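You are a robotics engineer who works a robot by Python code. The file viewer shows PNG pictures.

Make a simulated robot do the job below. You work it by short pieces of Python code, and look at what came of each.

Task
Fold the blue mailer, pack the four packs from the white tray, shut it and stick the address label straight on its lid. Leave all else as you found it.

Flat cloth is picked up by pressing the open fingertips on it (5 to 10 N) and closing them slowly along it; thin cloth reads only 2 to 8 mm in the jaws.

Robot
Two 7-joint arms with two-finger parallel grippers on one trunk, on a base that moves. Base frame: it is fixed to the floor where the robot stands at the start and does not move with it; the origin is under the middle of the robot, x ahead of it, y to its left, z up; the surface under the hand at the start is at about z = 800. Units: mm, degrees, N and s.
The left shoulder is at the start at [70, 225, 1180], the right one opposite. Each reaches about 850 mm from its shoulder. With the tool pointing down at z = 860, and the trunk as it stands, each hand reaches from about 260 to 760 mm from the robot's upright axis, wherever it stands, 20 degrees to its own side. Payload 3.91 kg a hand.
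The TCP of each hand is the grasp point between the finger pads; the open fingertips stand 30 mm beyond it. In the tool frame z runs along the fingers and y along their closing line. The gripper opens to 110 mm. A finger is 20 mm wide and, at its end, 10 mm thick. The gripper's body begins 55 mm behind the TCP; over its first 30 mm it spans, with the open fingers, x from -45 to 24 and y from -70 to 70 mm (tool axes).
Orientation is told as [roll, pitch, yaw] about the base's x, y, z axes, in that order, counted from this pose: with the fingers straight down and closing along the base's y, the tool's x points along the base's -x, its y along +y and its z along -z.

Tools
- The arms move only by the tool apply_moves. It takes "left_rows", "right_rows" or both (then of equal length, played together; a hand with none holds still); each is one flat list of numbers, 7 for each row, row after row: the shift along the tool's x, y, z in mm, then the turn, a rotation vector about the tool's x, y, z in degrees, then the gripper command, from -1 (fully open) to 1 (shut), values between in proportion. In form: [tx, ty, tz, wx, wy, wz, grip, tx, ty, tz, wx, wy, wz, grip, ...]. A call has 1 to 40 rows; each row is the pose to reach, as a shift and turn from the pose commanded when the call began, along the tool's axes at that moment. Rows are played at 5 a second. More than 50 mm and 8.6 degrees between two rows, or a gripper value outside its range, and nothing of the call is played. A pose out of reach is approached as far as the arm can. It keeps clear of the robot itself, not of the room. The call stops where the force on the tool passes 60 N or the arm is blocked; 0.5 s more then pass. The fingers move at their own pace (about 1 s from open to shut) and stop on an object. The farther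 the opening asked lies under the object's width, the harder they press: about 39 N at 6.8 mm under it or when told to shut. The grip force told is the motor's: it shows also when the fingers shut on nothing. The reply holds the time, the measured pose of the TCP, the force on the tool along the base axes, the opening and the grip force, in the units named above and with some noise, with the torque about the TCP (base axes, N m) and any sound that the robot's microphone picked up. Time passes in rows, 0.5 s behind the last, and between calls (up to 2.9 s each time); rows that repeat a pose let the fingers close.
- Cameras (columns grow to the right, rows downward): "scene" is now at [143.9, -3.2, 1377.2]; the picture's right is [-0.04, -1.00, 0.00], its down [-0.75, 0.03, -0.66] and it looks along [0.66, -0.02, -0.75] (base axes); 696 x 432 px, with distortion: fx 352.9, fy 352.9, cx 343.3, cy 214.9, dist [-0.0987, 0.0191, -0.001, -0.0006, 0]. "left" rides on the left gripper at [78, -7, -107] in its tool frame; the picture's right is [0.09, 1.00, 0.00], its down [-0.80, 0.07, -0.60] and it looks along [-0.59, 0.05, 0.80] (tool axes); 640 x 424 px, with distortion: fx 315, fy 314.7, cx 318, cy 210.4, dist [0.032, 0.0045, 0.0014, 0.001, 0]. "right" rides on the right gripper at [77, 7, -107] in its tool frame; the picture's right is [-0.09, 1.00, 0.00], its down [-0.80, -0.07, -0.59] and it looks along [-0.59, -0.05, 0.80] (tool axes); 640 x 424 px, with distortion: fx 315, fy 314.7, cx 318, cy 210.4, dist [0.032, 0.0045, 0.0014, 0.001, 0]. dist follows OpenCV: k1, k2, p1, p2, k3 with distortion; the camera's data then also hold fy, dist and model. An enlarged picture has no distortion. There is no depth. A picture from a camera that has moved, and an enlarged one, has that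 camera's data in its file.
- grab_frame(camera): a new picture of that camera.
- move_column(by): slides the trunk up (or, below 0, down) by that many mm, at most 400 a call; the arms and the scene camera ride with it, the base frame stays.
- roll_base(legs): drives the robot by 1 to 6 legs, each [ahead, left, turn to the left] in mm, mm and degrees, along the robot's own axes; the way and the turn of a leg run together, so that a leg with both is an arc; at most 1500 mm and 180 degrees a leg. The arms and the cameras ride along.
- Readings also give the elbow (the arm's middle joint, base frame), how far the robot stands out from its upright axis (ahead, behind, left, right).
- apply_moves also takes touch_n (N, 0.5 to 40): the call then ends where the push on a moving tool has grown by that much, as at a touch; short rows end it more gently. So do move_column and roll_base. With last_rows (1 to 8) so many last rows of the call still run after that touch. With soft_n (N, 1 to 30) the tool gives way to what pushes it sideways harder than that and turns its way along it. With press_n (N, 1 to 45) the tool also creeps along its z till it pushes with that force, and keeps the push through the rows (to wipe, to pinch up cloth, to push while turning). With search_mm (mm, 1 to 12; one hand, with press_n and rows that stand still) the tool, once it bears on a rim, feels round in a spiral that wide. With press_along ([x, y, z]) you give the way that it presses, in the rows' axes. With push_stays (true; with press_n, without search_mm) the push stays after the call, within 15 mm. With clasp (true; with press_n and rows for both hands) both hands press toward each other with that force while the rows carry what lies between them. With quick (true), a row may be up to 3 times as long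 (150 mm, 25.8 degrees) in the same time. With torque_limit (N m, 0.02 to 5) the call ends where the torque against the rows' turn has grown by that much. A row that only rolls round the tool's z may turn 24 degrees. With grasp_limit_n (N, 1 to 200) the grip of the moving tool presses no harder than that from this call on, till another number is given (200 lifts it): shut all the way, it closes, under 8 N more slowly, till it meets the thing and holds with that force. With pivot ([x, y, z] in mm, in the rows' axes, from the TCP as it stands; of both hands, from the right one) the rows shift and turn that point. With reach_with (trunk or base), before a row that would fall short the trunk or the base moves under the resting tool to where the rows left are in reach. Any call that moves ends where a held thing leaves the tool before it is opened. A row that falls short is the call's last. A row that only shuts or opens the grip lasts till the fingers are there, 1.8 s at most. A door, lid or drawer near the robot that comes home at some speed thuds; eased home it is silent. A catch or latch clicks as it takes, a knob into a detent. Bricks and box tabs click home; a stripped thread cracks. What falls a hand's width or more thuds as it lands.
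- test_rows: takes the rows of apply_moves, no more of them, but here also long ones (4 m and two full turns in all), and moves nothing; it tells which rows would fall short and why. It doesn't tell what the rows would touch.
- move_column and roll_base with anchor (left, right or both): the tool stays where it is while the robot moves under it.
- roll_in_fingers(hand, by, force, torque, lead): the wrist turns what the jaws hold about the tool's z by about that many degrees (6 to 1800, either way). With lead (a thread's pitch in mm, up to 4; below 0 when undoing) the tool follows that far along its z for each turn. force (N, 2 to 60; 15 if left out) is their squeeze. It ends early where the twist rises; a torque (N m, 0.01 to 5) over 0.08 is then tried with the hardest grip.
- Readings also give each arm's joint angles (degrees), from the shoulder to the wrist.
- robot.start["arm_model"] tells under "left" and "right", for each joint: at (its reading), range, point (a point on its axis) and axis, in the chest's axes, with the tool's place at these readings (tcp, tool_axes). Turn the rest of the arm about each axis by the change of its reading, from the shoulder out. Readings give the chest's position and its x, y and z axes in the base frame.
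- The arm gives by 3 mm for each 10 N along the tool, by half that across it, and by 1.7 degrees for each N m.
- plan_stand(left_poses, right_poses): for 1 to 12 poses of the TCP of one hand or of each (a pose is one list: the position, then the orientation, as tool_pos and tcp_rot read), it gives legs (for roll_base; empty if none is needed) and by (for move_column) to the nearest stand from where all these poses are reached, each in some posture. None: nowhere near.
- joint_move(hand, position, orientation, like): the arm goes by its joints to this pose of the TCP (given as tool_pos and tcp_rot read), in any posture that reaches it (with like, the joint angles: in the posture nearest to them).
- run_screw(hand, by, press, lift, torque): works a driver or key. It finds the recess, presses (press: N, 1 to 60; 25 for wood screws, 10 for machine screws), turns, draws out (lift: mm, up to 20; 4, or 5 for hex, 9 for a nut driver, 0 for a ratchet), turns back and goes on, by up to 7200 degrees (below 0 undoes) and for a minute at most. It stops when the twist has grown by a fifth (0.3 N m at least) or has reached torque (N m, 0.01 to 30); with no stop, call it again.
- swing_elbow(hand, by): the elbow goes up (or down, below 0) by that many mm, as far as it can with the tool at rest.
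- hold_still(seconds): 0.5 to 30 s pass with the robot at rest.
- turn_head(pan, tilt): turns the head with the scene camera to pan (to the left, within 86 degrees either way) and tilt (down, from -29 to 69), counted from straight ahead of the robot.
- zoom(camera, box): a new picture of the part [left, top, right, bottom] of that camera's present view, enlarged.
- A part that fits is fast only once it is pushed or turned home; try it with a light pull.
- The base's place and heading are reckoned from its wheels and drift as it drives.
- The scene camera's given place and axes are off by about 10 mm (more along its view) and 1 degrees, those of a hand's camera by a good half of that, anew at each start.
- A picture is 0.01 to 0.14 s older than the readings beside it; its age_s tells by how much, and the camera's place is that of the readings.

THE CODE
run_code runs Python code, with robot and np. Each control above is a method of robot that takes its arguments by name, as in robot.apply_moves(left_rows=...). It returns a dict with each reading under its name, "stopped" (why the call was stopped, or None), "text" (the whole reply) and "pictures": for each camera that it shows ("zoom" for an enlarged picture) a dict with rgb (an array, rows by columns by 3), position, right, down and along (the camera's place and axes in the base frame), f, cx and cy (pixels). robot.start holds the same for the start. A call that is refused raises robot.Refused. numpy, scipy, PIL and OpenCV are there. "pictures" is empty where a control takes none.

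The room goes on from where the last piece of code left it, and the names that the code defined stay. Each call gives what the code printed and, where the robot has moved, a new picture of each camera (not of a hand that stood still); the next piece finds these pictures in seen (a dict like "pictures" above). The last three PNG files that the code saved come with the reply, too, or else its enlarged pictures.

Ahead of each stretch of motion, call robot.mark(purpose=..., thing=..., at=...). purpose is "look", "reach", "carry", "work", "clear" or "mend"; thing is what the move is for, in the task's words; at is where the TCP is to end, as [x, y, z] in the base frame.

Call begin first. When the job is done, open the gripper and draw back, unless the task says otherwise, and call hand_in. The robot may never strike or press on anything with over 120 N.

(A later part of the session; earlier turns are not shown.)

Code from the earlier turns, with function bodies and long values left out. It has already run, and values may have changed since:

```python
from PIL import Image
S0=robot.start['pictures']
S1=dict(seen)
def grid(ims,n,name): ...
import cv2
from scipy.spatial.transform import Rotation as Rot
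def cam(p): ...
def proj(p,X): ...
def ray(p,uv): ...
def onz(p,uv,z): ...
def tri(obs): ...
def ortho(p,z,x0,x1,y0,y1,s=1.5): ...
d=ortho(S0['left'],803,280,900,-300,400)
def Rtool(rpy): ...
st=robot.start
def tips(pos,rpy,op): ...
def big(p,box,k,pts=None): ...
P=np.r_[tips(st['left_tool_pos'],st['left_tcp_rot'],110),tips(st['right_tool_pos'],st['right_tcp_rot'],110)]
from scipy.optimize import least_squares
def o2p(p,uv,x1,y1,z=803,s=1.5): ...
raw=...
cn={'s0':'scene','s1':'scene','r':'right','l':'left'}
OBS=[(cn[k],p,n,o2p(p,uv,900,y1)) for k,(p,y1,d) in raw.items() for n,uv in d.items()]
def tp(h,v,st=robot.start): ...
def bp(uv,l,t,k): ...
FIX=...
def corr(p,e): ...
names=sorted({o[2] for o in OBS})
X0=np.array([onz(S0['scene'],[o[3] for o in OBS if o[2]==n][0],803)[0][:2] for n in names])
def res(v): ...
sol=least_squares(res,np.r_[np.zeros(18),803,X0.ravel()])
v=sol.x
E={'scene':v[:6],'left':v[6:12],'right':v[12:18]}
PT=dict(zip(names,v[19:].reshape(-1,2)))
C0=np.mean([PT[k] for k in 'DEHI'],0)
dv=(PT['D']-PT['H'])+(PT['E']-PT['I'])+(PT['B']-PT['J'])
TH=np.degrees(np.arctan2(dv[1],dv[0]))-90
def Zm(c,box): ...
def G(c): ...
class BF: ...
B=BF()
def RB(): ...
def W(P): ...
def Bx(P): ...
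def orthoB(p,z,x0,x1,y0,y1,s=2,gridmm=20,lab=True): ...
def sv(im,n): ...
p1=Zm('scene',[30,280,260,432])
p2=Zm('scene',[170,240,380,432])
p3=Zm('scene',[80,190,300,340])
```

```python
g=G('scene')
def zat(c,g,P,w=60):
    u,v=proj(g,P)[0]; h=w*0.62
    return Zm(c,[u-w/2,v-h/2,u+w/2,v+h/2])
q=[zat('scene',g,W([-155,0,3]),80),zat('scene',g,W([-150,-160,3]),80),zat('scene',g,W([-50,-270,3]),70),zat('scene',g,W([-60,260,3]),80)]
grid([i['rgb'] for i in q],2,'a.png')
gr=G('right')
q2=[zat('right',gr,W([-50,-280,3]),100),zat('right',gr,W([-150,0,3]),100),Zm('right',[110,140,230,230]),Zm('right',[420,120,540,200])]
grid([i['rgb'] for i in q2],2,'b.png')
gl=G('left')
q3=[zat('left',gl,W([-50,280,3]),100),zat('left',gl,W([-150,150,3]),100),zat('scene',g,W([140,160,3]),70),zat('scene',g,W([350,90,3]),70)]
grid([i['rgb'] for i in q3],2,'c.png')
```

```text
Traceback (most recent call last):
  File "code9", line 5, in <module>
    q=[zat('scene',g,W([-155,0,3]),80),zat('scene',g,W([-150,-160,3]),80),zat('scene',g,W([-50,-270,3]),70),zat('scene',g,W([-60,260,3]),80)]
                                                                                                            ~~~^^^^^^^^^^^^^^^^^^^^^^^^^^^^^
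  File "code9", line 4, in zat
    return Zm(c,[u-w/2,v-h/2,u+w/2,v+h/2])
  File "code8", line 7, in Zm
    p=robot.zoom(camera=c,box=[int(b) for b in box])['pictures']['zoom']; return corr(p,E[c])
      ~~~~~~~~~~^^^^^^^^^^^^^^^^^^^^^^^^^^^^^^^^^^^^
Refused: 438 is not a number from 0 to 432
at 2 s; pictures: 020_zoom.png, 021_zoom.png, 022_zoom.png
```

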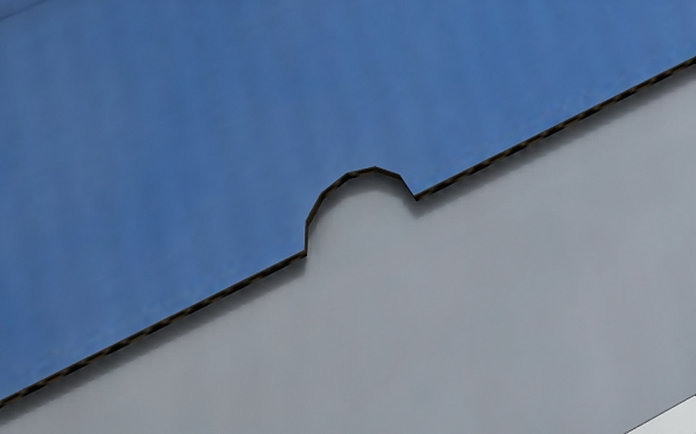

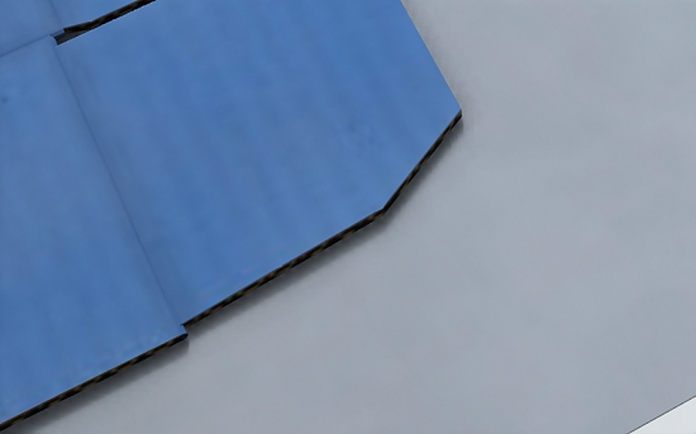

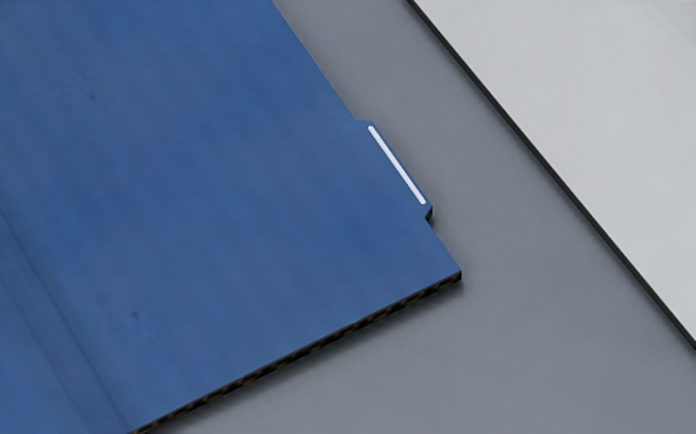

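```python
SZ={'scene':(696,432),'left':(640,424),'right':(640,424)}
def zat(c,g,P,w=60):
    u,v=proj(g,P)[0]; h=w*0.64;Wd,H=SZ[c]
    l=np.clip(u-w/2,0,Wd-w);t=np.clip(v-h/2,0,H-h)
    return Zm(c,[l,t,l+w,t+h])
gr=G('right')
q2=[zat('right',gr,W([-50,-280,3]),100),zat('right',gr,W([-150,0,3]),100),Zm('right',[90,135,240,255]),Zm('right',[420,120,580,240])]
grid([i['rgb'] for i in q2],2,'b.png')
gl=G('left')
q3=[zat('left',gl,W([-50,280,3]),100),zat('left',gl,W([-150,150,3]),100),zat('scene',g,W([140,160,3]),70),zat('scene',g,W([350,90,3]),70)]
grid([i['rgb'] for i in q3],2,'c.png')
sv(Zm('scene',[180,170,320,320])['rgb'],'a.png')
```

```text
at 2 s; pictures: b.png, c.png, a.png
```

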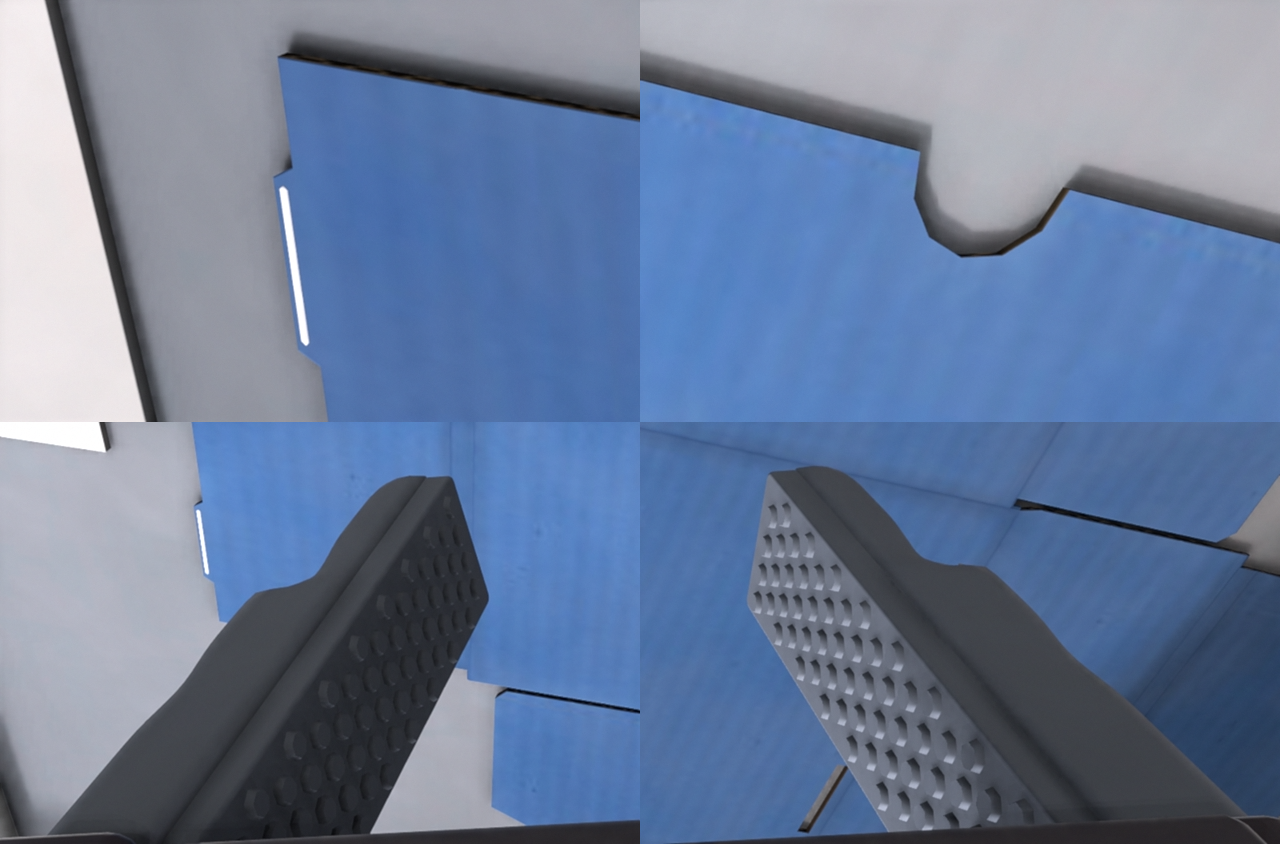

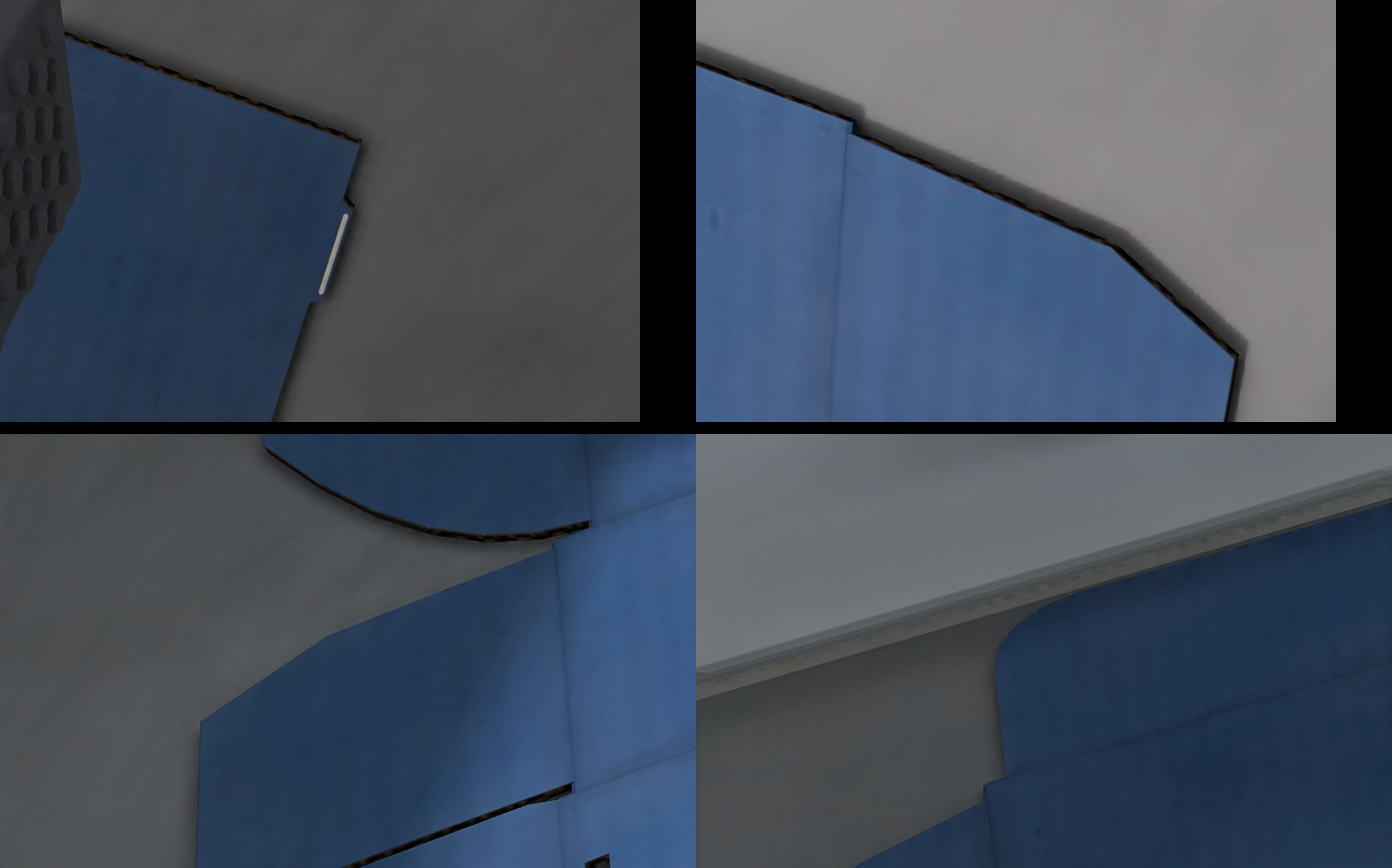

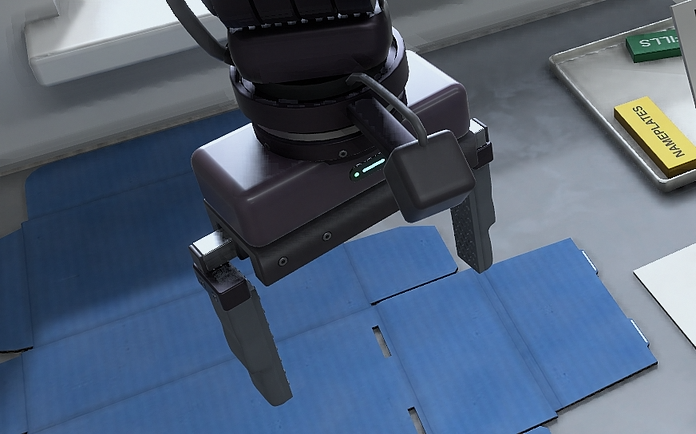

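```python
s0=corr(S0['scene'],E['scene']);s1=corr(S1['scene'],E['scene']);l0=corr(S0['left'],E['left']);r0=corr(S0['right'],E['right'])
sv(orthoB(s0,0,-300,450,-700,600,1,50),'a.png');sv(orthoB(s1,0,-300,450,-900,400,1,50),'b.png')
def T2(a,b): 
    X,e=tri([(s0,a),(s1,b)]);return Bx(X),e
print('board TL',T2((671,162),(362,168)))
print('board BL',T2((598,346),(402,329)),Bx(onz(s1,(402,329),797)))
print('sill L bottom',T2((417,92),(143,197)),'top',T2((418,75),(141,180)))
print('plate far-left',Bx(onz(s1,(349,264),797)))
print('table corner',Bx(onz(s0,(122,264),795)),'back-left',Bx(onz(s0,(250,99),795)))
print('robot in box',Bx([0,0,0]))
```

```text
board TL (array([  -9. , -323.9,  257.7]), [1.609471401925279, 1.6094714019250322])
board BL (array([-185.3, -311.8,   17.2]), [0.6841656869418437, 0.6841656869418139]) [[-177.1 -318.9    2. ]]
sill L bottom (array([314. ,  56.4, 123.5]), [2.761045729998035, 2.7610457299982283]) top (array([468.1,  65.6,  86.8]), [1.0914794439552995, 1.0914794439553706])
plate far-left [[  16.9 -312.5    2. ]]
table corner [[-229.1  542.9    0. ]] back-left [[374.1 543.3   0. ]]
robot in box [-611.8  -16.3 -795. ]
at 2 s; pictures: a.png, b.png
```

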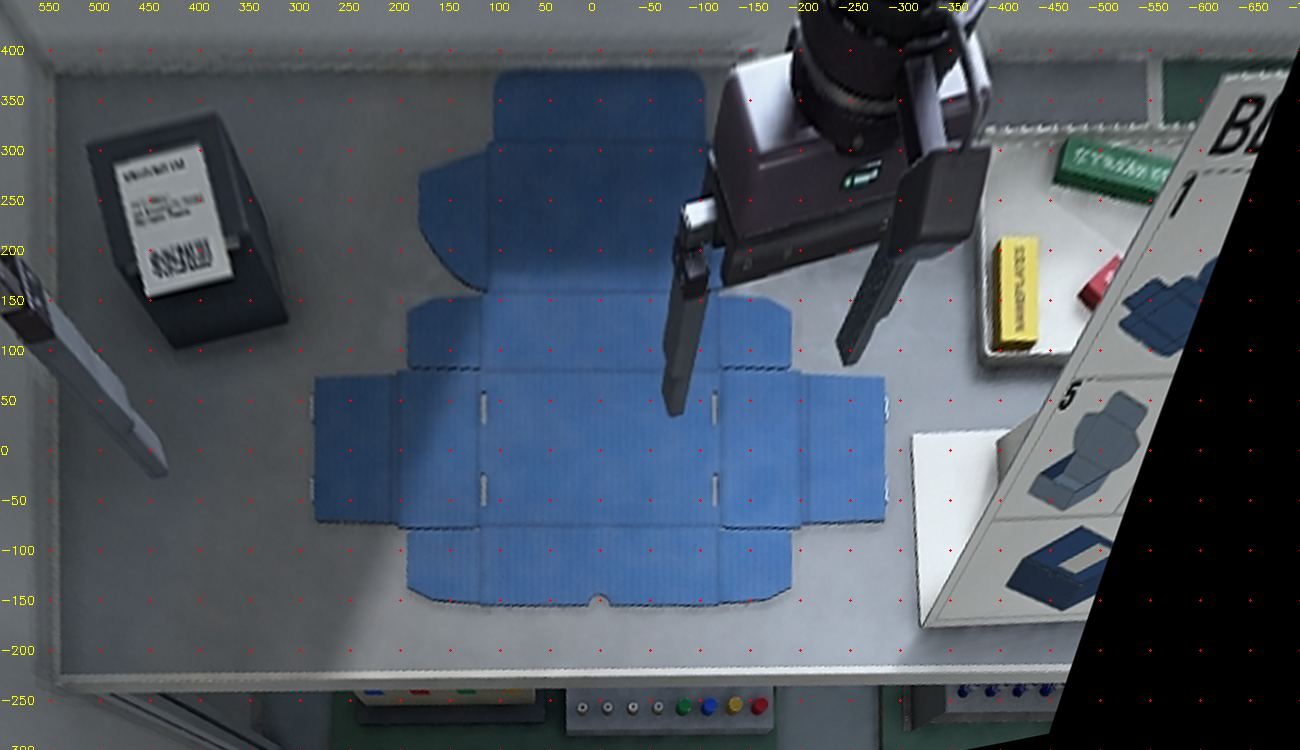

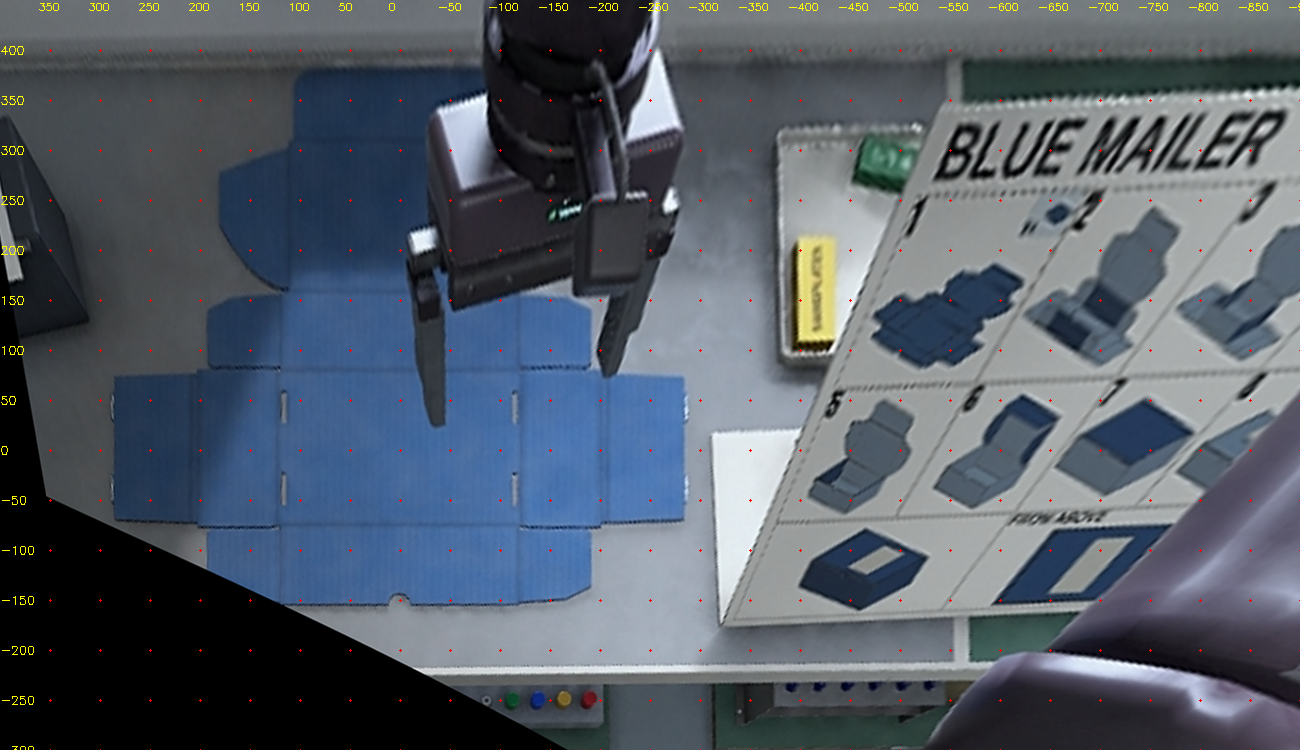

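```python
AM=robot.start['arm_model']
def rot(ax,a):
    x,y,z=ax;c,s=np.cos(a),np.sin(a);C=1-c
    return np.array([[c+x*x*C,x*y*C-z*s,x*z*C+y*s],[y*x*C+z*s,c+y*y*C,y*z*C-x*s],[z*x*C-y*s,z*y*C+x*s,c+z*z*C]])
MD={h:dict(at=np.array(m['at']),rng=np.array(m['range']),pt=np.array(m['point']),ax=np.array(m['axis'])/np.linalg.norm(m['axis'],axis=1,keepdims=True),tcp=np.array(m['tcp']),R=np.array(m['tool_axes']).T) for h,m in AM.items()}
def fk(h,q):
    m=MD[h];R=np.eye(3);t=np.zeros(3);P=[];A=[]
    for i in range(7):
        p=R@m['pt'][i]+t;a=R@m['ax'][i];P.append(p);A.append(a)
        Q=rot(a,np.radians(q[i]-m['at'][i]));R=Q@R;t=Q@(t-p)+p
    return R@m['tcp']+t,R@m['R'],np.array(P),np.array(A)
for h in MD:
    p,R,P,A=fk(h,MD[h]['at']);print(h,np.linalg.norm(np.diff(P,axis=0),axis=1))
    q=MD[h]['at'].copy()
    for e in(2,20,40,107):
        q[3]=e;p,R,P,A=fk(h,q);print(e,np.linalg.norm(P[5]-P[1]))
def ik(h,p,R,q0,it=60,qref=None,w=0.02):
    m=MD[h];q=np.array(q0,float)
    for k in range(it):
        pp,RR,P,A=fk(h,q)
        e=np.r_[p-pp,200*Rot.from_matrix(R@RR.T).as_rotvec()]
        if np.linalg.norm(e)<.2 and (qref is None or k>8):break
        J=np.r_[np.cross(A,pp-P).T,200*A.T]
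        n=np.linalg.norm(e)
        if n>60:e=e*60/n
        act=np.ones(7,bool)
        for _ in range(4):
            Ja=J*act;Ji=Ja.T@np.linalg.inv(Ja@Ja.T+25*np.eye(6))
            dq=np.degrees(Ji@e)
            if qref is not None and k<it-10: dq+=(np.eye(7)-Ji@Ja)@(w*(qref-q)*act)
            bad=((q+dq<m['rng'][:,0])|(q+dq>m['rng'][:,1]))&act
            if not bad.any():break
            q[bad]=np.clip(q+dq,m['rng'][:,0],m['rng'][:,1])[bad];act&=~bad
        q=np.clip(q+dq*act,m['rng'][:,0],m['rng'][:,1])
    pp,RR,P,A=fk(h,q)
    return q,np.linalg.norm(p-pp),np.degrees(np.linalg.norm(Rot.from_matrix(R@RR.T).as_rotvec())),P
R0=np.diag([-1,1,-1.])
for dz in(0,-80,-150):
  for y in(0,130,250):
    q=MD['left']['at']
    for x in range(450,800,10):
        q,e,a,P=ik('left',np.array([x,y,825-1180-dz]),R0,q)
        if e>1:break
    print(dz,y,x-10,q,P[3])
```

```text
left [ 70.   90.  211.  285.6  75.   55. ]
2 598.3283028305833
20 595.6851741432355
40 575.8378441255522
107 392.1458196731237
right [ 70.   90.  210.9 285.7  75.1  55. ]
2 598.2957025253792
20 595.6482419576527
40 575.7975245187208
107 392.10717371384357
0 0 620 [  91.   -17.5 -147.    30.8  -51.2   47.5  155.8] [348.4 124.4 -10.2]
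0 130 660 [  83.4  -10.3 -147.    13.   -61.    52.   131.5] [354.9 160.9 -48.9]
0 250 670 [  88.2    4.1 -147.    23.8  -53.9   50.5  128.5] [364.8 235.5 -24.7]
-80 0 630 [  92.   -22.8 -147.    15.3  -69.3   56.3  138.5] [338.1  98.7  -5.6]
-80 130 660 [  96.6   -7.1 -147.    26.1  -62.9   53.8  133.6] [361.6 177.3  18.7]
-80 250 670 [  98.3    5.8 -147.    30.3  -60.6   51.5  125. ] [364.1 244.4  28. ]
-150 0 630 [  99.9  -23.  -147.    17.1  -75.1   60.1  134.6] [335.9  97.8  31.7]
-150 130 660 [ 105.    -6.6 -147.    30.2  -68.1   58.3  131.1] [356.1 179.9  61.9]
-150 250 660 [ 101.3    2.5 -147.    22.   -76.8   56.4  110.5] [362.8 227.3  44.1]
at 2 s; pictures: none, as the robot has not moved
```

```python
for x in(600,660,700,740):
    r=robot.test_rows(left_rows=[-(x-453),150-210.5,1081-830,0,0,0,-1]);print(x,r['text'][:600])
r=robot.plan_stand(left_poses=[list(W([240,125,32]))+[0,0,-16]],right_poses=[list(W([0,-100,32]))+[0,0,-16]]);print(r['text'])
print({k:v for k,v in r.items() if k!='text'})
```

```text
600 every row is in reach
660 every row is in reach
700 left hand would fall short: row 1 (row 1: joint 3 at its end (1 is at the shoulder); short by 35.0 mm and 0.0 degrees; another posture of the arm reaches the last pose; with reach_with the robot looks for a place from which the rows are in reach)
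740 left hand would fall short: row 1 (row 1: joint 3 at its end (1 is at the shoulder); short by 83.0 mm and 0.0 degrees; no clear posture reaches the last pose from here; it does with the base 100.0 mm ahead and 0.0 to the left; it does with the tool turned by [0.0, -30.0, 0.0] degrees about the base axes; with reach_with the robot looks for a place from which the rows are in reach)
legs: None
by: None
{'stopped': None, 'legs': None, 'by': None, 'pictures': {}}
at 2 s; pictures: scene
```

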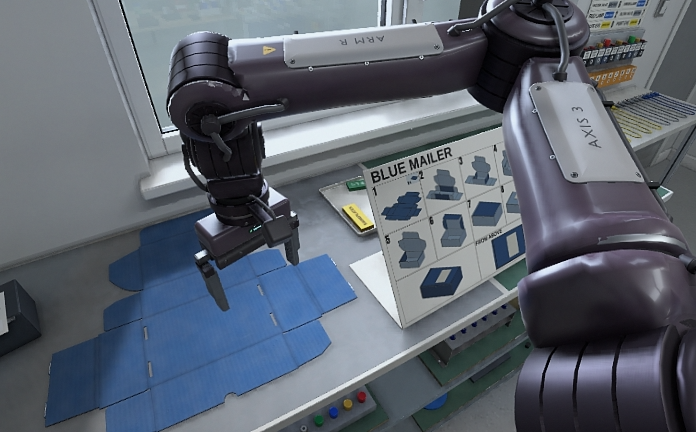

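```python
for x in(80,120,150,180,200,220):
    r=robot.plan_stand(left_poses=[list(W([x,125,32]))+[0,0,-16]],right_poses=[list(W([0,-100,32]))+[0,0,-16]])
    print(x,r['legs'],r['by'])
for P in ([150,-420,40],[270,-520,40],[200,-620,40]):
    r=robot.plan_stand(right_poses=[list(W(P))+[0,0,-16]]);print(P,r['legs'],r['by'])
```

```text
80 [[75.0, -75.0, 0.0], [0.0, 0.0, -15.0]] -100.0
120 [[75.0, -75.0, 0.0], [0.0, 0.0, -30.0]] -100.0
150 [[75.0, -75.0, 0.0], [0.0, 0.0, -30.0]] -100.0
180 [[75.0, -75.0, 0.0], [0.0, 0.0, -30.0]] -100.0
200 [[75.0, -75.0, 0.0], [0.0, 0.0, -30.0]] -100.0
220 [[75.0, -75.0, 0.0], [0.0, 0.0, -30.0]] -100.0
[150, -420, 40] [[75.0, -75.0, 0.0], [0.0, 0.0, 15.0]] -100.0
[270, -520, 40] [[0.0, -375.0, 0.0], [0.0, 0.0, 30.0]] -100.0
[200, -620, 40] [[0.0, -375.0, 0.0], [0.0, 0.0, 30.0]] -100.0
at 2 s; pictures: scene
```

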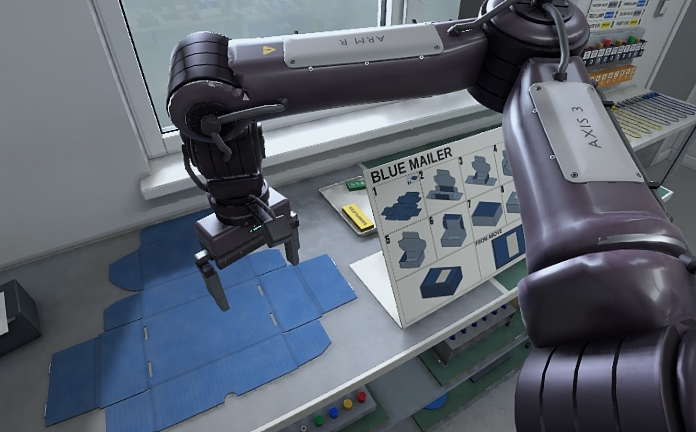

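```python
def show(r,hands=('left','right')):
    print('t',r['time'],'stopped:',r['stopped'])
    for h in hands:
        p=np.array(r[h+'_tool_pos']);R=RB().T@Rtool(r[h+'_tcp_rot'])
        print(h[0],'tcp',Bx(p),'tip',Bx(p)+30*R[:,2],'rpyB',Rot.from_matrix(R@R0).as_euler('xyz',degrees=True),'F',np.array(r[h+'_force'])@RB(),'T',np.round(np.array(r[h+'_wrist_torque'])@RB(),2).tolist(),'op',r[h+'_opening'],'gf',r[h+'_grip_force'])
        print('   q',r[h+'_joint angles'],'elbow',Bx(r[h+'_elbow']))
    known=('time','left_','right_','trunk','robot x','stands','chest','head pan')
    for l in r['text'].split('\n'):
        if not l.startswith(known):print('  >',l)
d=W([-520,15,0])[:2]-np.array([0.7,-3.4]);th=np.radians(B.th)
leg=rot([0,0,1],-th/2)[:2,:2]@d/np.sinc(th/2/np.pi)
print(leg)
robot.mark(purpose="reach",thing="blue mailer",at=[float(x) for x in W([-57,-200,216])])
r=robot.roll_base(legs=[[float(leg[0]),float(leg[1]),float(B.th)]]);show(r);print(r['robot x, y, heading'],r['stands out'])
r=robot.turn_head(pan=0,tilt=52);LAST=r
print(r['chest position'],r['chest axes'])
```

```text
[94.4 21.5]
t 3.3 stopped: None
l tcp [-65.6 224.  285.5] tip [-65.8 224.1 255.5] rpyB [ 0.2  0.3 -0.4] F [ 0.4  0.4 -0.2] T [-0.0, -0.02, 0.02] op 110.0 gf 0.0
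   q [138.4, 41.5, -121.0, 107.6, -83.8, 33.9, 148.2] elbow [-284.4  424.9  552.5]
r tcp [ -57.6 -203.3  214.4] tip [ -57.7 -203.3  184.4] rpyB [ 0.   0.2 -0.5] F [ 0.8  0.2 -0.6] T [-0.01, 0.04, 0.0] op 109.9 gf 0.1
   q [122.8, 45.8, -114.0, 107.5, -83.8, 21.3, 148.2] elbow [-264.3 -410.4  500.5]
[96.4, 8.9, -16.8] [516.0, 265.0, 488.0, 503.0]
[100.8, 5.9, 1178.8] [[0.9585, -0.2851, -0.004], [0.2851, 0.9585, 0.0001], [0.0038, -0.0012, 1.0]]
at 5 s; pictures: scene, right, left
```

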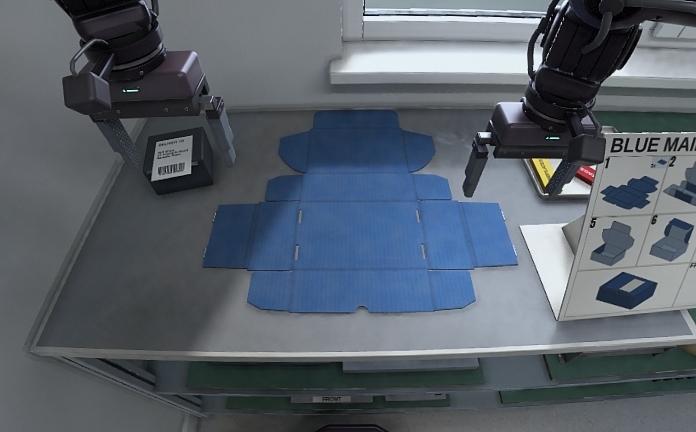

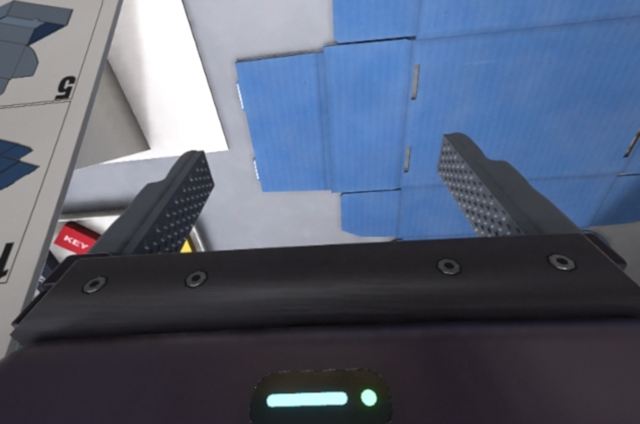

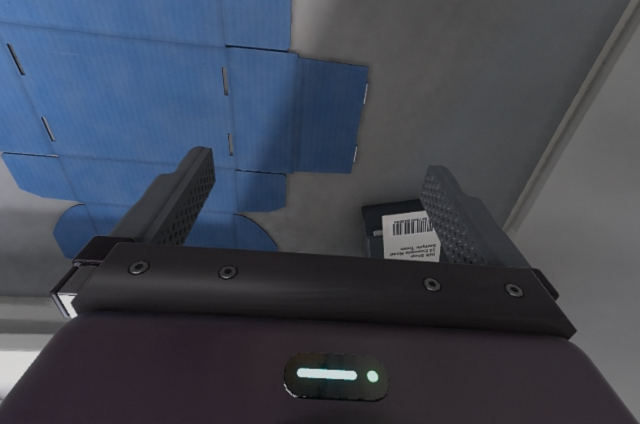

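```python
T_=2.0;HZ=1.0
def mir(P): return [(x,-y) for x,y in P]
ear_b=[(80.5,118.3),(80.5,187.5),(84,191),(137,191),(149.5,166),(152,118.3)]
ear_f=[(-x-0.5,y) for x,y in ear_b]
dust=[(157,110),(158.5,120),(163,131),(170,142),(179,151.5),(196,165),(219,179),(273.5,179),(297,110)]
outer=[(-78,121.3),(-78,200.3),(77.5,200.3),(77.5,121.3)]
spine=[(-74.5,200.3),(-74.5,207),(73.5,207),(73.5,200.3)]
inner=[(-74.5,207),(-71.5,283.3),(-56,283.3),(-54,286.5),(-28,286.5),(-26,283.3),(25,283.3),(27,286.5),(53,286.5),(55,283.3),(70.8,283.3),(73.5,207)]
PAN={'base':(None,None,None,[(-77.3,-121.3),(-77.3,121.3),(76.5,121.3),(76.5,-121.3)]),
'F':('base',(-77.3,0),(0,1,0),[(-77.3,-118.3),(-155.5,-118.3),(-155.5,-11),(-145,0),(-155.5,11),(-155.5,118.3),(-77.3,118.3)]),
'K':('base',(76.5,0),(0,-1,0),[(76.5,-118.3),(154.5,-118.3),(154.5,118.3),(76.5,118.3)]),
'lid':('K',(154.5,0),(0,-1,0),[(154.5,-110),(304.5,-110),(304.5,110),(154.5,110)]),
'tuck':('lid',(304.5,0),(0,-1,0),[(304.5,-105),(357,-105),(371,-99),(377,-85),(377,85),(371,99),(357,105),(304.5,105)])}
for s,n in((1,'L'),(-1,'R')):
    f=(lambda P:P) if s>0 else mir
    PAN['eF'+n]=('F',(0,118.3*s),(s,0,0),f(ear_f));PAN['eK'+n]=('K',(0,118.3*s),(s,0,0),f(ear_b))
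    PAN['d'+n]=('lid',(0,110*s),(s,0,0),f(dust))
    PAN['o'+n]=('base',(0,121.3*s),(s,0,0),f(outer));PAN['s'+n]=('o'+n,(0,200.3*s),(s,0,0),f(spine));PAN['i'+n]=('s'+n,(0,207*s),(s,0,0),f(inner))
def frames(A):
    T={'base':(np.eye(3),np.zeros(3))}
    for n,(par,pt,ax,_) in PAN.items():
        if par is None: continue
        Rp,tp_=T[par];Q=rot(ax,np.radians(A.get(n,0)));c=np.array([*pt,HZ])
        T[n]=(Rp@Q,Rp@(c-Q@c)+tp_)
    return T
def ppt(A,n,xy,off=0):
    R,t=frames(A)[n];return R@np.array([xy[0],xy[1],HZ+off])+t
def polys(A,off=0):
    T=frames(A);return {n:np.array([[x,y,HZ+off] for x,y in PAN[n][3]])@T[n][0].T+T[n][1] for n in PAN}
def overlay(p,A,off=1,only=None,k=1,extra=None,col=(255,255,0)):
    im=cv2.resize(p['rgb'],None,fx=k,fy=k,interpolation=cv2.INTER_CUBIC).copy()
    L=[P for n,P in polys(A,off).items() if only is None or n in only]+(extra or [])
    for P in L:
        Q=np.concatenate([np.linspace(P[i],P[(i+1)%len(P)],max(2,int(np.linalg.norm(P[i]-P[(i+1)%len(P)])/4))) for i in range(len(P))])
        for u,v in (proj(p,W(Q))+.5)*k-.5:
            if 0<=u<im.shape[1]-1 and 0<=v<im.shape[0]-1: im[int(round(v)),int(round(u))]=col
    return im
B.c[2]=796.
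ANG={}
gs=G('scene');gl=G('left');gr=G('right')
zs=Zm('scene',[190,100,530,325])
sv(overlay(zs,ANG,k=2),'a.png');sv(overlay(gl,ANG,k=2),'b.png');sv(overlay(gr,ANG,k=2),'c.png')
```

```text
at 5 s; pictures: a.png, b.png, c.png
```

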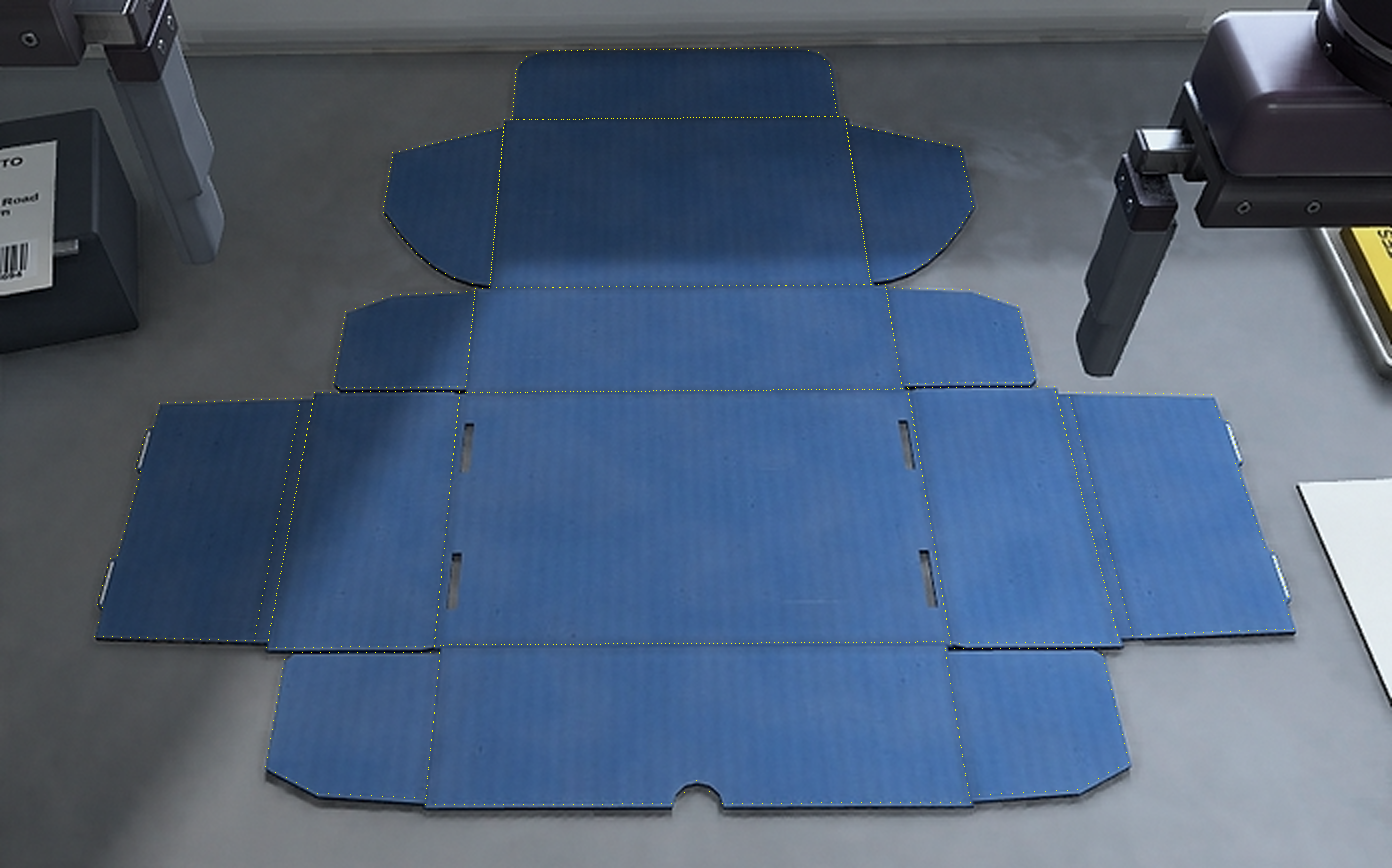

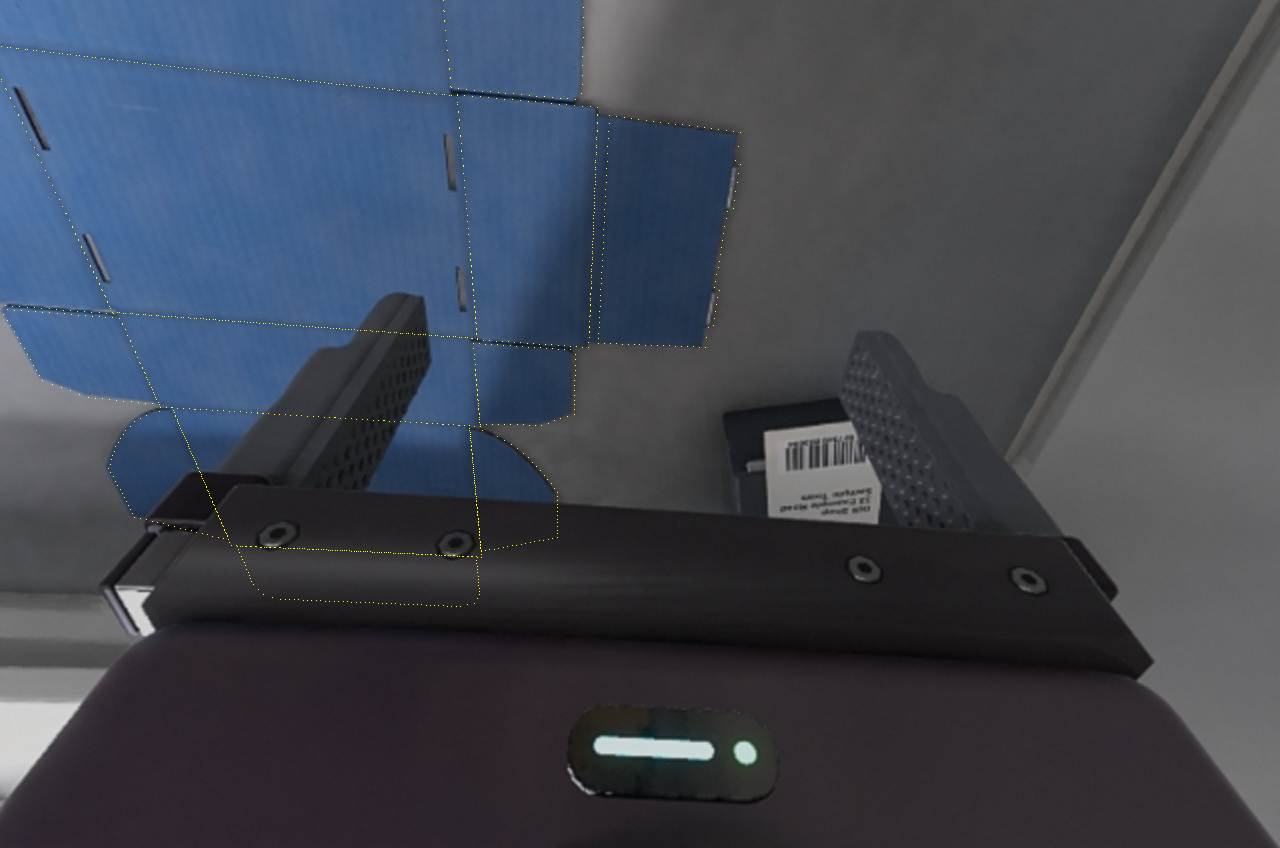

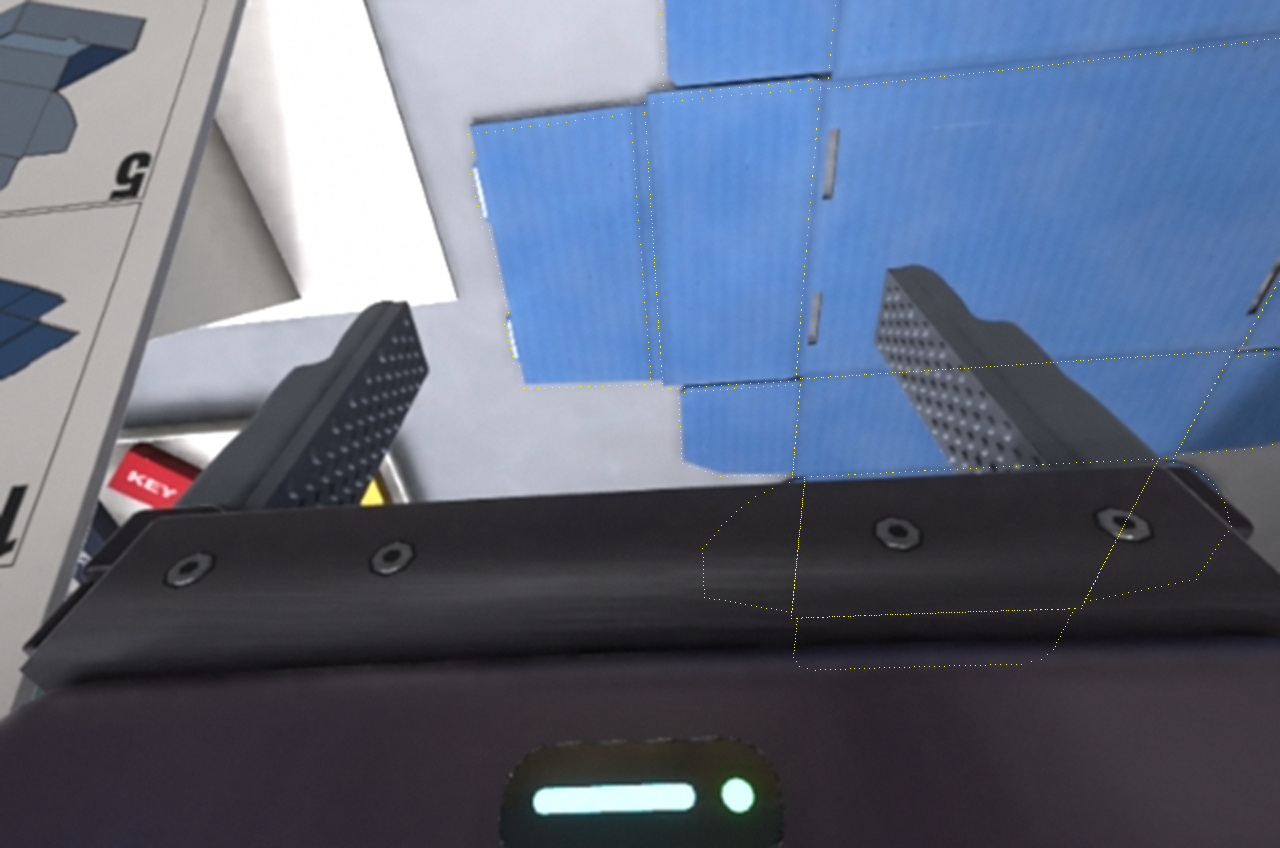

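```python
from scipy.spatial.transform import Slerp
from scipy.interpolate import PchipInterpolator
def Rx(a):return rot([1,0,0],np.radians(a))
def Ry(a):return rot([0,1,0],np.radians(a))
def Rz(a):return rot([0,0,1],np.radians(a))
def PO(pt,R,op,at=(0,0,30)): return (np.array(pt,float)-R@np.array(at,float),R,float(op))
CMD={};OP={'left':110.,'right':110.};LOG=[]
def meas(h,r=None):
    r=r or LAST
    return np.array(r[h+'_tool_pos'],float),Rtool(r[h+'_tcp_rot'])
def sync(h): CMD[h]=meas(h)
def cur(h): return (Bx(CMD[h][0]),RB().T@CMD[h][1],OP[h])
def mB(h,at=(0,0,30)):
    p,R=meas(h);return Bx(p+R@np.array(at,float))
def ang(Ra,Rb): return np.degrees(np.linalg.norm(Rot.from_matrix(Ra.T@Rb).as_rotvec()))
def path(start,wps,step=35,astep=7.5,n=None,smooth=True,ease=True):
    K=[start]+list(wps)
    d=[max(np.linalg.norm(b[0]-a[0])/step,ang(a[1],b[1])/astep,abs(b[2]-a[2])/40,1e-3) for a,b in zip(K,K[1:])]
    s=np.r_[0,np.cumsum(d)]
    P=np.array([k[0] for k in K]);O=np.array([k[2] for k in K])
    fp=PchipInterpolator(s,P) if smooth and len(K)>2 else (lambda t:np.array([np.interp(t,s,P[:,i]) for i in range(3)]).T)
    sl=Slerp(s,Rot.from_matrix([k[1] for k in K]))
    N=n or int(np.ceil(s[-1]))
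    while True:
        u=np.arange(1,N+1)/N
        if ease and N>3: u=0.65*u+0.35*(0.5-0.5*np.cos(np.pi*u))
        t=np.clip(u*s[-1],0,s[-1])
        out=[(p,R,o) for p,R,o in zip(fp(t),sl(t).as_matrix(),np.interp(t,s,O))]
        Q=[start]+out
        if all(np.linalg.norm(b[0]-a[0])<48 and ang(a[1],b[1])<8.4 for a,b in zip(Q,Q[1:])):return out
        N+=1
def rows_of(h,poses):
    p0,Rc=CMD[h];out=[]
    for p,R,o in poses:
        out+=list(Rc.T@(W(p)-p0))+list(np.degrees(Rot.from_matrix(Rc.T@RB()@R).as_rotvec()))+[float(np.clip(1-2*o/110,-1,1))]
    return [float(x) for x in out]
def test(left=None,right=None):
    a={}
    for h,ps in(('left',left),('right',right)):
        if ps is not None:
            if len(ps)>40: ps=[ps[int(round(i))] for i in np.linspace(0,len(ps)-1,40)]
            a[h+'_rows']=rows_of(h,ps)
    print('test:',robot.test_rows(**a)['text'][:700])
def go(left=None,right=None,quiet=False,**kw):
    global LAST
    H={h:list(ps) for h,ps in(('left',left),('right',right)) if ps is not None}
    n=max(len(p) for p in H.values())
    for h in H: H[h]+=[H[h][-1]]*(n-len(H[h]))
    for i in range(0,n,40):
        r=robot.apply_moves(**{h+'_rows':rows_of(h,H[h][i:i+40]) for h in H},**kw);LAST=r;LOG.append(r)
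        for h in H:
            p,R,o=H[h][i:i+40][-1];OP[h]=o
            if r['stopped'] or 'press_n' in kw or 'soft_n' in kw: sync(h)
            else: CMD[h]=(W(p),RB()@R)
        if r['stopped']:break
    if not quiet: show(r,list(H))
    return r
def mark(purpose,thing,pose): robot.mark(purpose=purpose,thing=thing,at=[round(float(x),1) for x in W(pose[0] if isinstance(pose,tuple) else pose)])
sync('left');sync('right')
PB=(0,-55,30)
RLf=Ry(-3)@Rz(-90)@R0
pl=path(cur('left'),[PO([-150,90,70],Ry(-3)@Rz(-80)@R0,110,PB),PO([-162,45,8],RLf,110,PB)])
pr=path(cur('right'),[PO([-25,-135,70],R0,110),PO([-15,-115,8],R0,110)],n=len(pl))
print(len(pl),len(pr));test(pl,pr)
# the front-wall fold, tested ahead
fold=[PO([-77.3-78*np.cos(a),45,78*np.sin(a)],RLf,110,PB) for a in np.radians([0,15,35])]+[PO([-45,45,45],RLf,110,PB)]
test(pl+fold)
```

```text
14 14
test: every row is in reach
test: every row is in reach
at 5 s; pictures: scene
```

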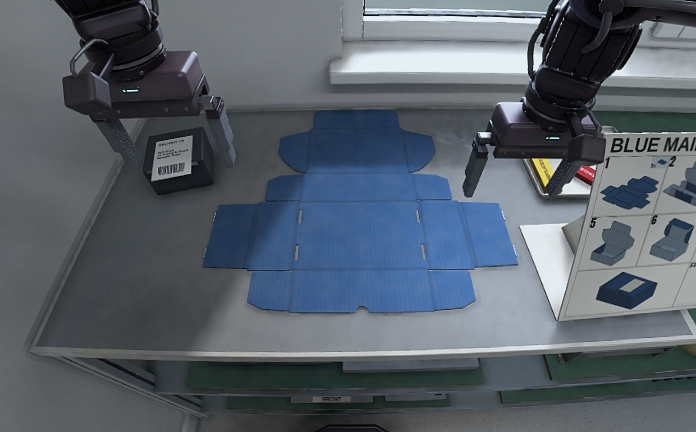

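```python
mark("reach","blue mailer",pl[-1])
r=go(pl,pr)
mark("work","blue mailer (hold its base down)",PO([-15,-115,2],R0,110))
r=go(right=[cur('right')]*8,press_n=20,push_stays=True)
show(r,['left'])
```

```text
t 8.9 stopped: None
l tcp [-109.6   43.1   44. ] tip [-108.    43.1   14. ] rpyB [  3.   -0.1 -89.8] F [-0.5 -0.2  0.2] T [-0.0, 0.01, 0.01] op 110.0 gf 0.0
   q [110.7, 9.4, -127.3, 107.9, -52.5, 6.6, 95.4] elbow [-165.9  273.1  477.7]
r tcp [ -14.9 -116.1   38. ] tip [ -15.  -116.1    8. ] rpyB [-0.1  0.3  0. ] F [0.  0.  1.1] T [-0.0, 0.01, -0.01] op 109.9 gf 0.1
   q [100.1, 25.4, -119.8, 90.1, -64.7, 9.0, 153.8] elbow [-176.7 -325.   424.4]
  > left joints allow a turn about the tool's z of: [280.0, -90.0]
  > right joints allow a turn about the tool's z of: [20.0, -340.0]
t 10.7 stopped: None
r tcp [ -15.6 -115.8   37.2] tip [ -15.6 -115.8    7.2] rpyB [0.1 0.1 0. ] F [-4.1 -2.5 20. ] T [-0.06, 0.12, 0.05] op 110.0 gf 0.0
   q [99.5, 25.2, -119.7, 89.3, -64.5, 8.9, 153.4] elbow [-176.5 -322.6  419.9]
  > right joints allow a turn about the tool's z of: [20.0, -340.0]
t 10.7 stopped: None
l tcp [-111.3   42.1   44.2] tip [-109.6   42.1   14.2] rpyB [  3.1   0.  -90. ] F [-0.   0.8  0.7] T [-0.03, -0.04, -0.01] op 110.0 gf 0.0
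   q [110.5, 9.3, -127.4, 107.4, -52.5, 6.8, 95.2] elbow [-165.6  272.5  475.8]
  > right joints allow a turn about the tool's z of: [20.0, -340.0]
at 11 s; pictures: scene, right, left
```

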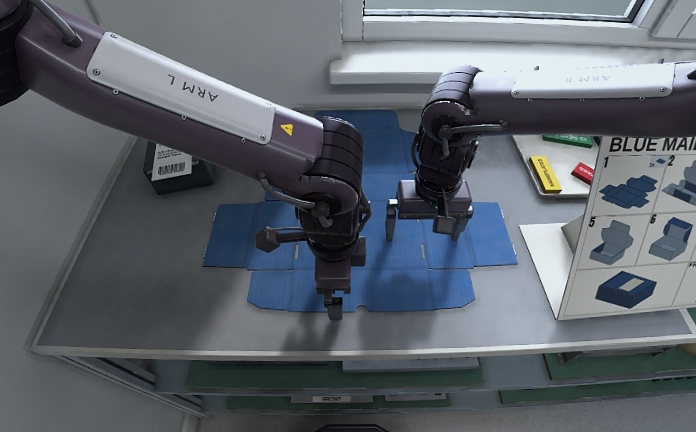

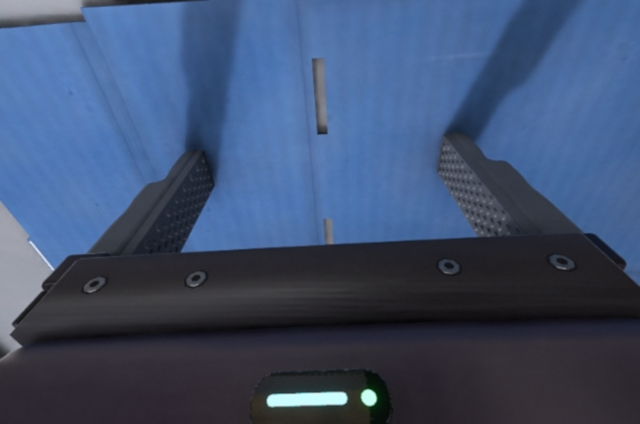

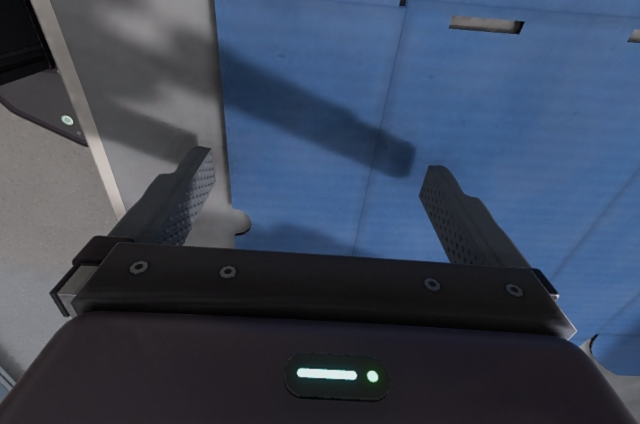

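```python
def RAW(c): return robot.grab_frame(camera=c)['pictures'][c]
def uncorr(q,e):
    R2=np.array([q['right'],q['down'],q['along']]);R=Rot.from_rotvec(np.radians(e[3:])).as_matrix().T@R2
    p=dict(q);p['position']=q['position']-R.T@e[:3];p['right'],p['down'],p['along']=R;return p
VIEWS=[('scene',S0['scene'],0),('scene',S1['scene'],0),('left',S0['left'],0),('right',S0['right'],0),
('scene',uncorr(p1,E['scene']),0),('scene',uncorr(p2,E['scene']),0),('scene',uncorr(p3,E['scene']),0),
('scene',uncorr(zs,E['scene']),1),('left',uncorr(gl,E['left']),1),('right',uncorr(gr,E['right']),1)]
cl,cr,cs=RAW('left'),RAW('right'),RAW('scene')
sv(orthoB(corr(cl,E['left']),7,-200,120,-60,150,3),'a.png');sv(orthoB(corr(cr,E['right']),7,-120,80,-300,60,3),'b.png')
sv(overlay(Zm('scene',[190,100,530,325]),ANG,k=2),'c.png')
```

```text
at 11 s; pictures: a.png, b.png, c.png
```

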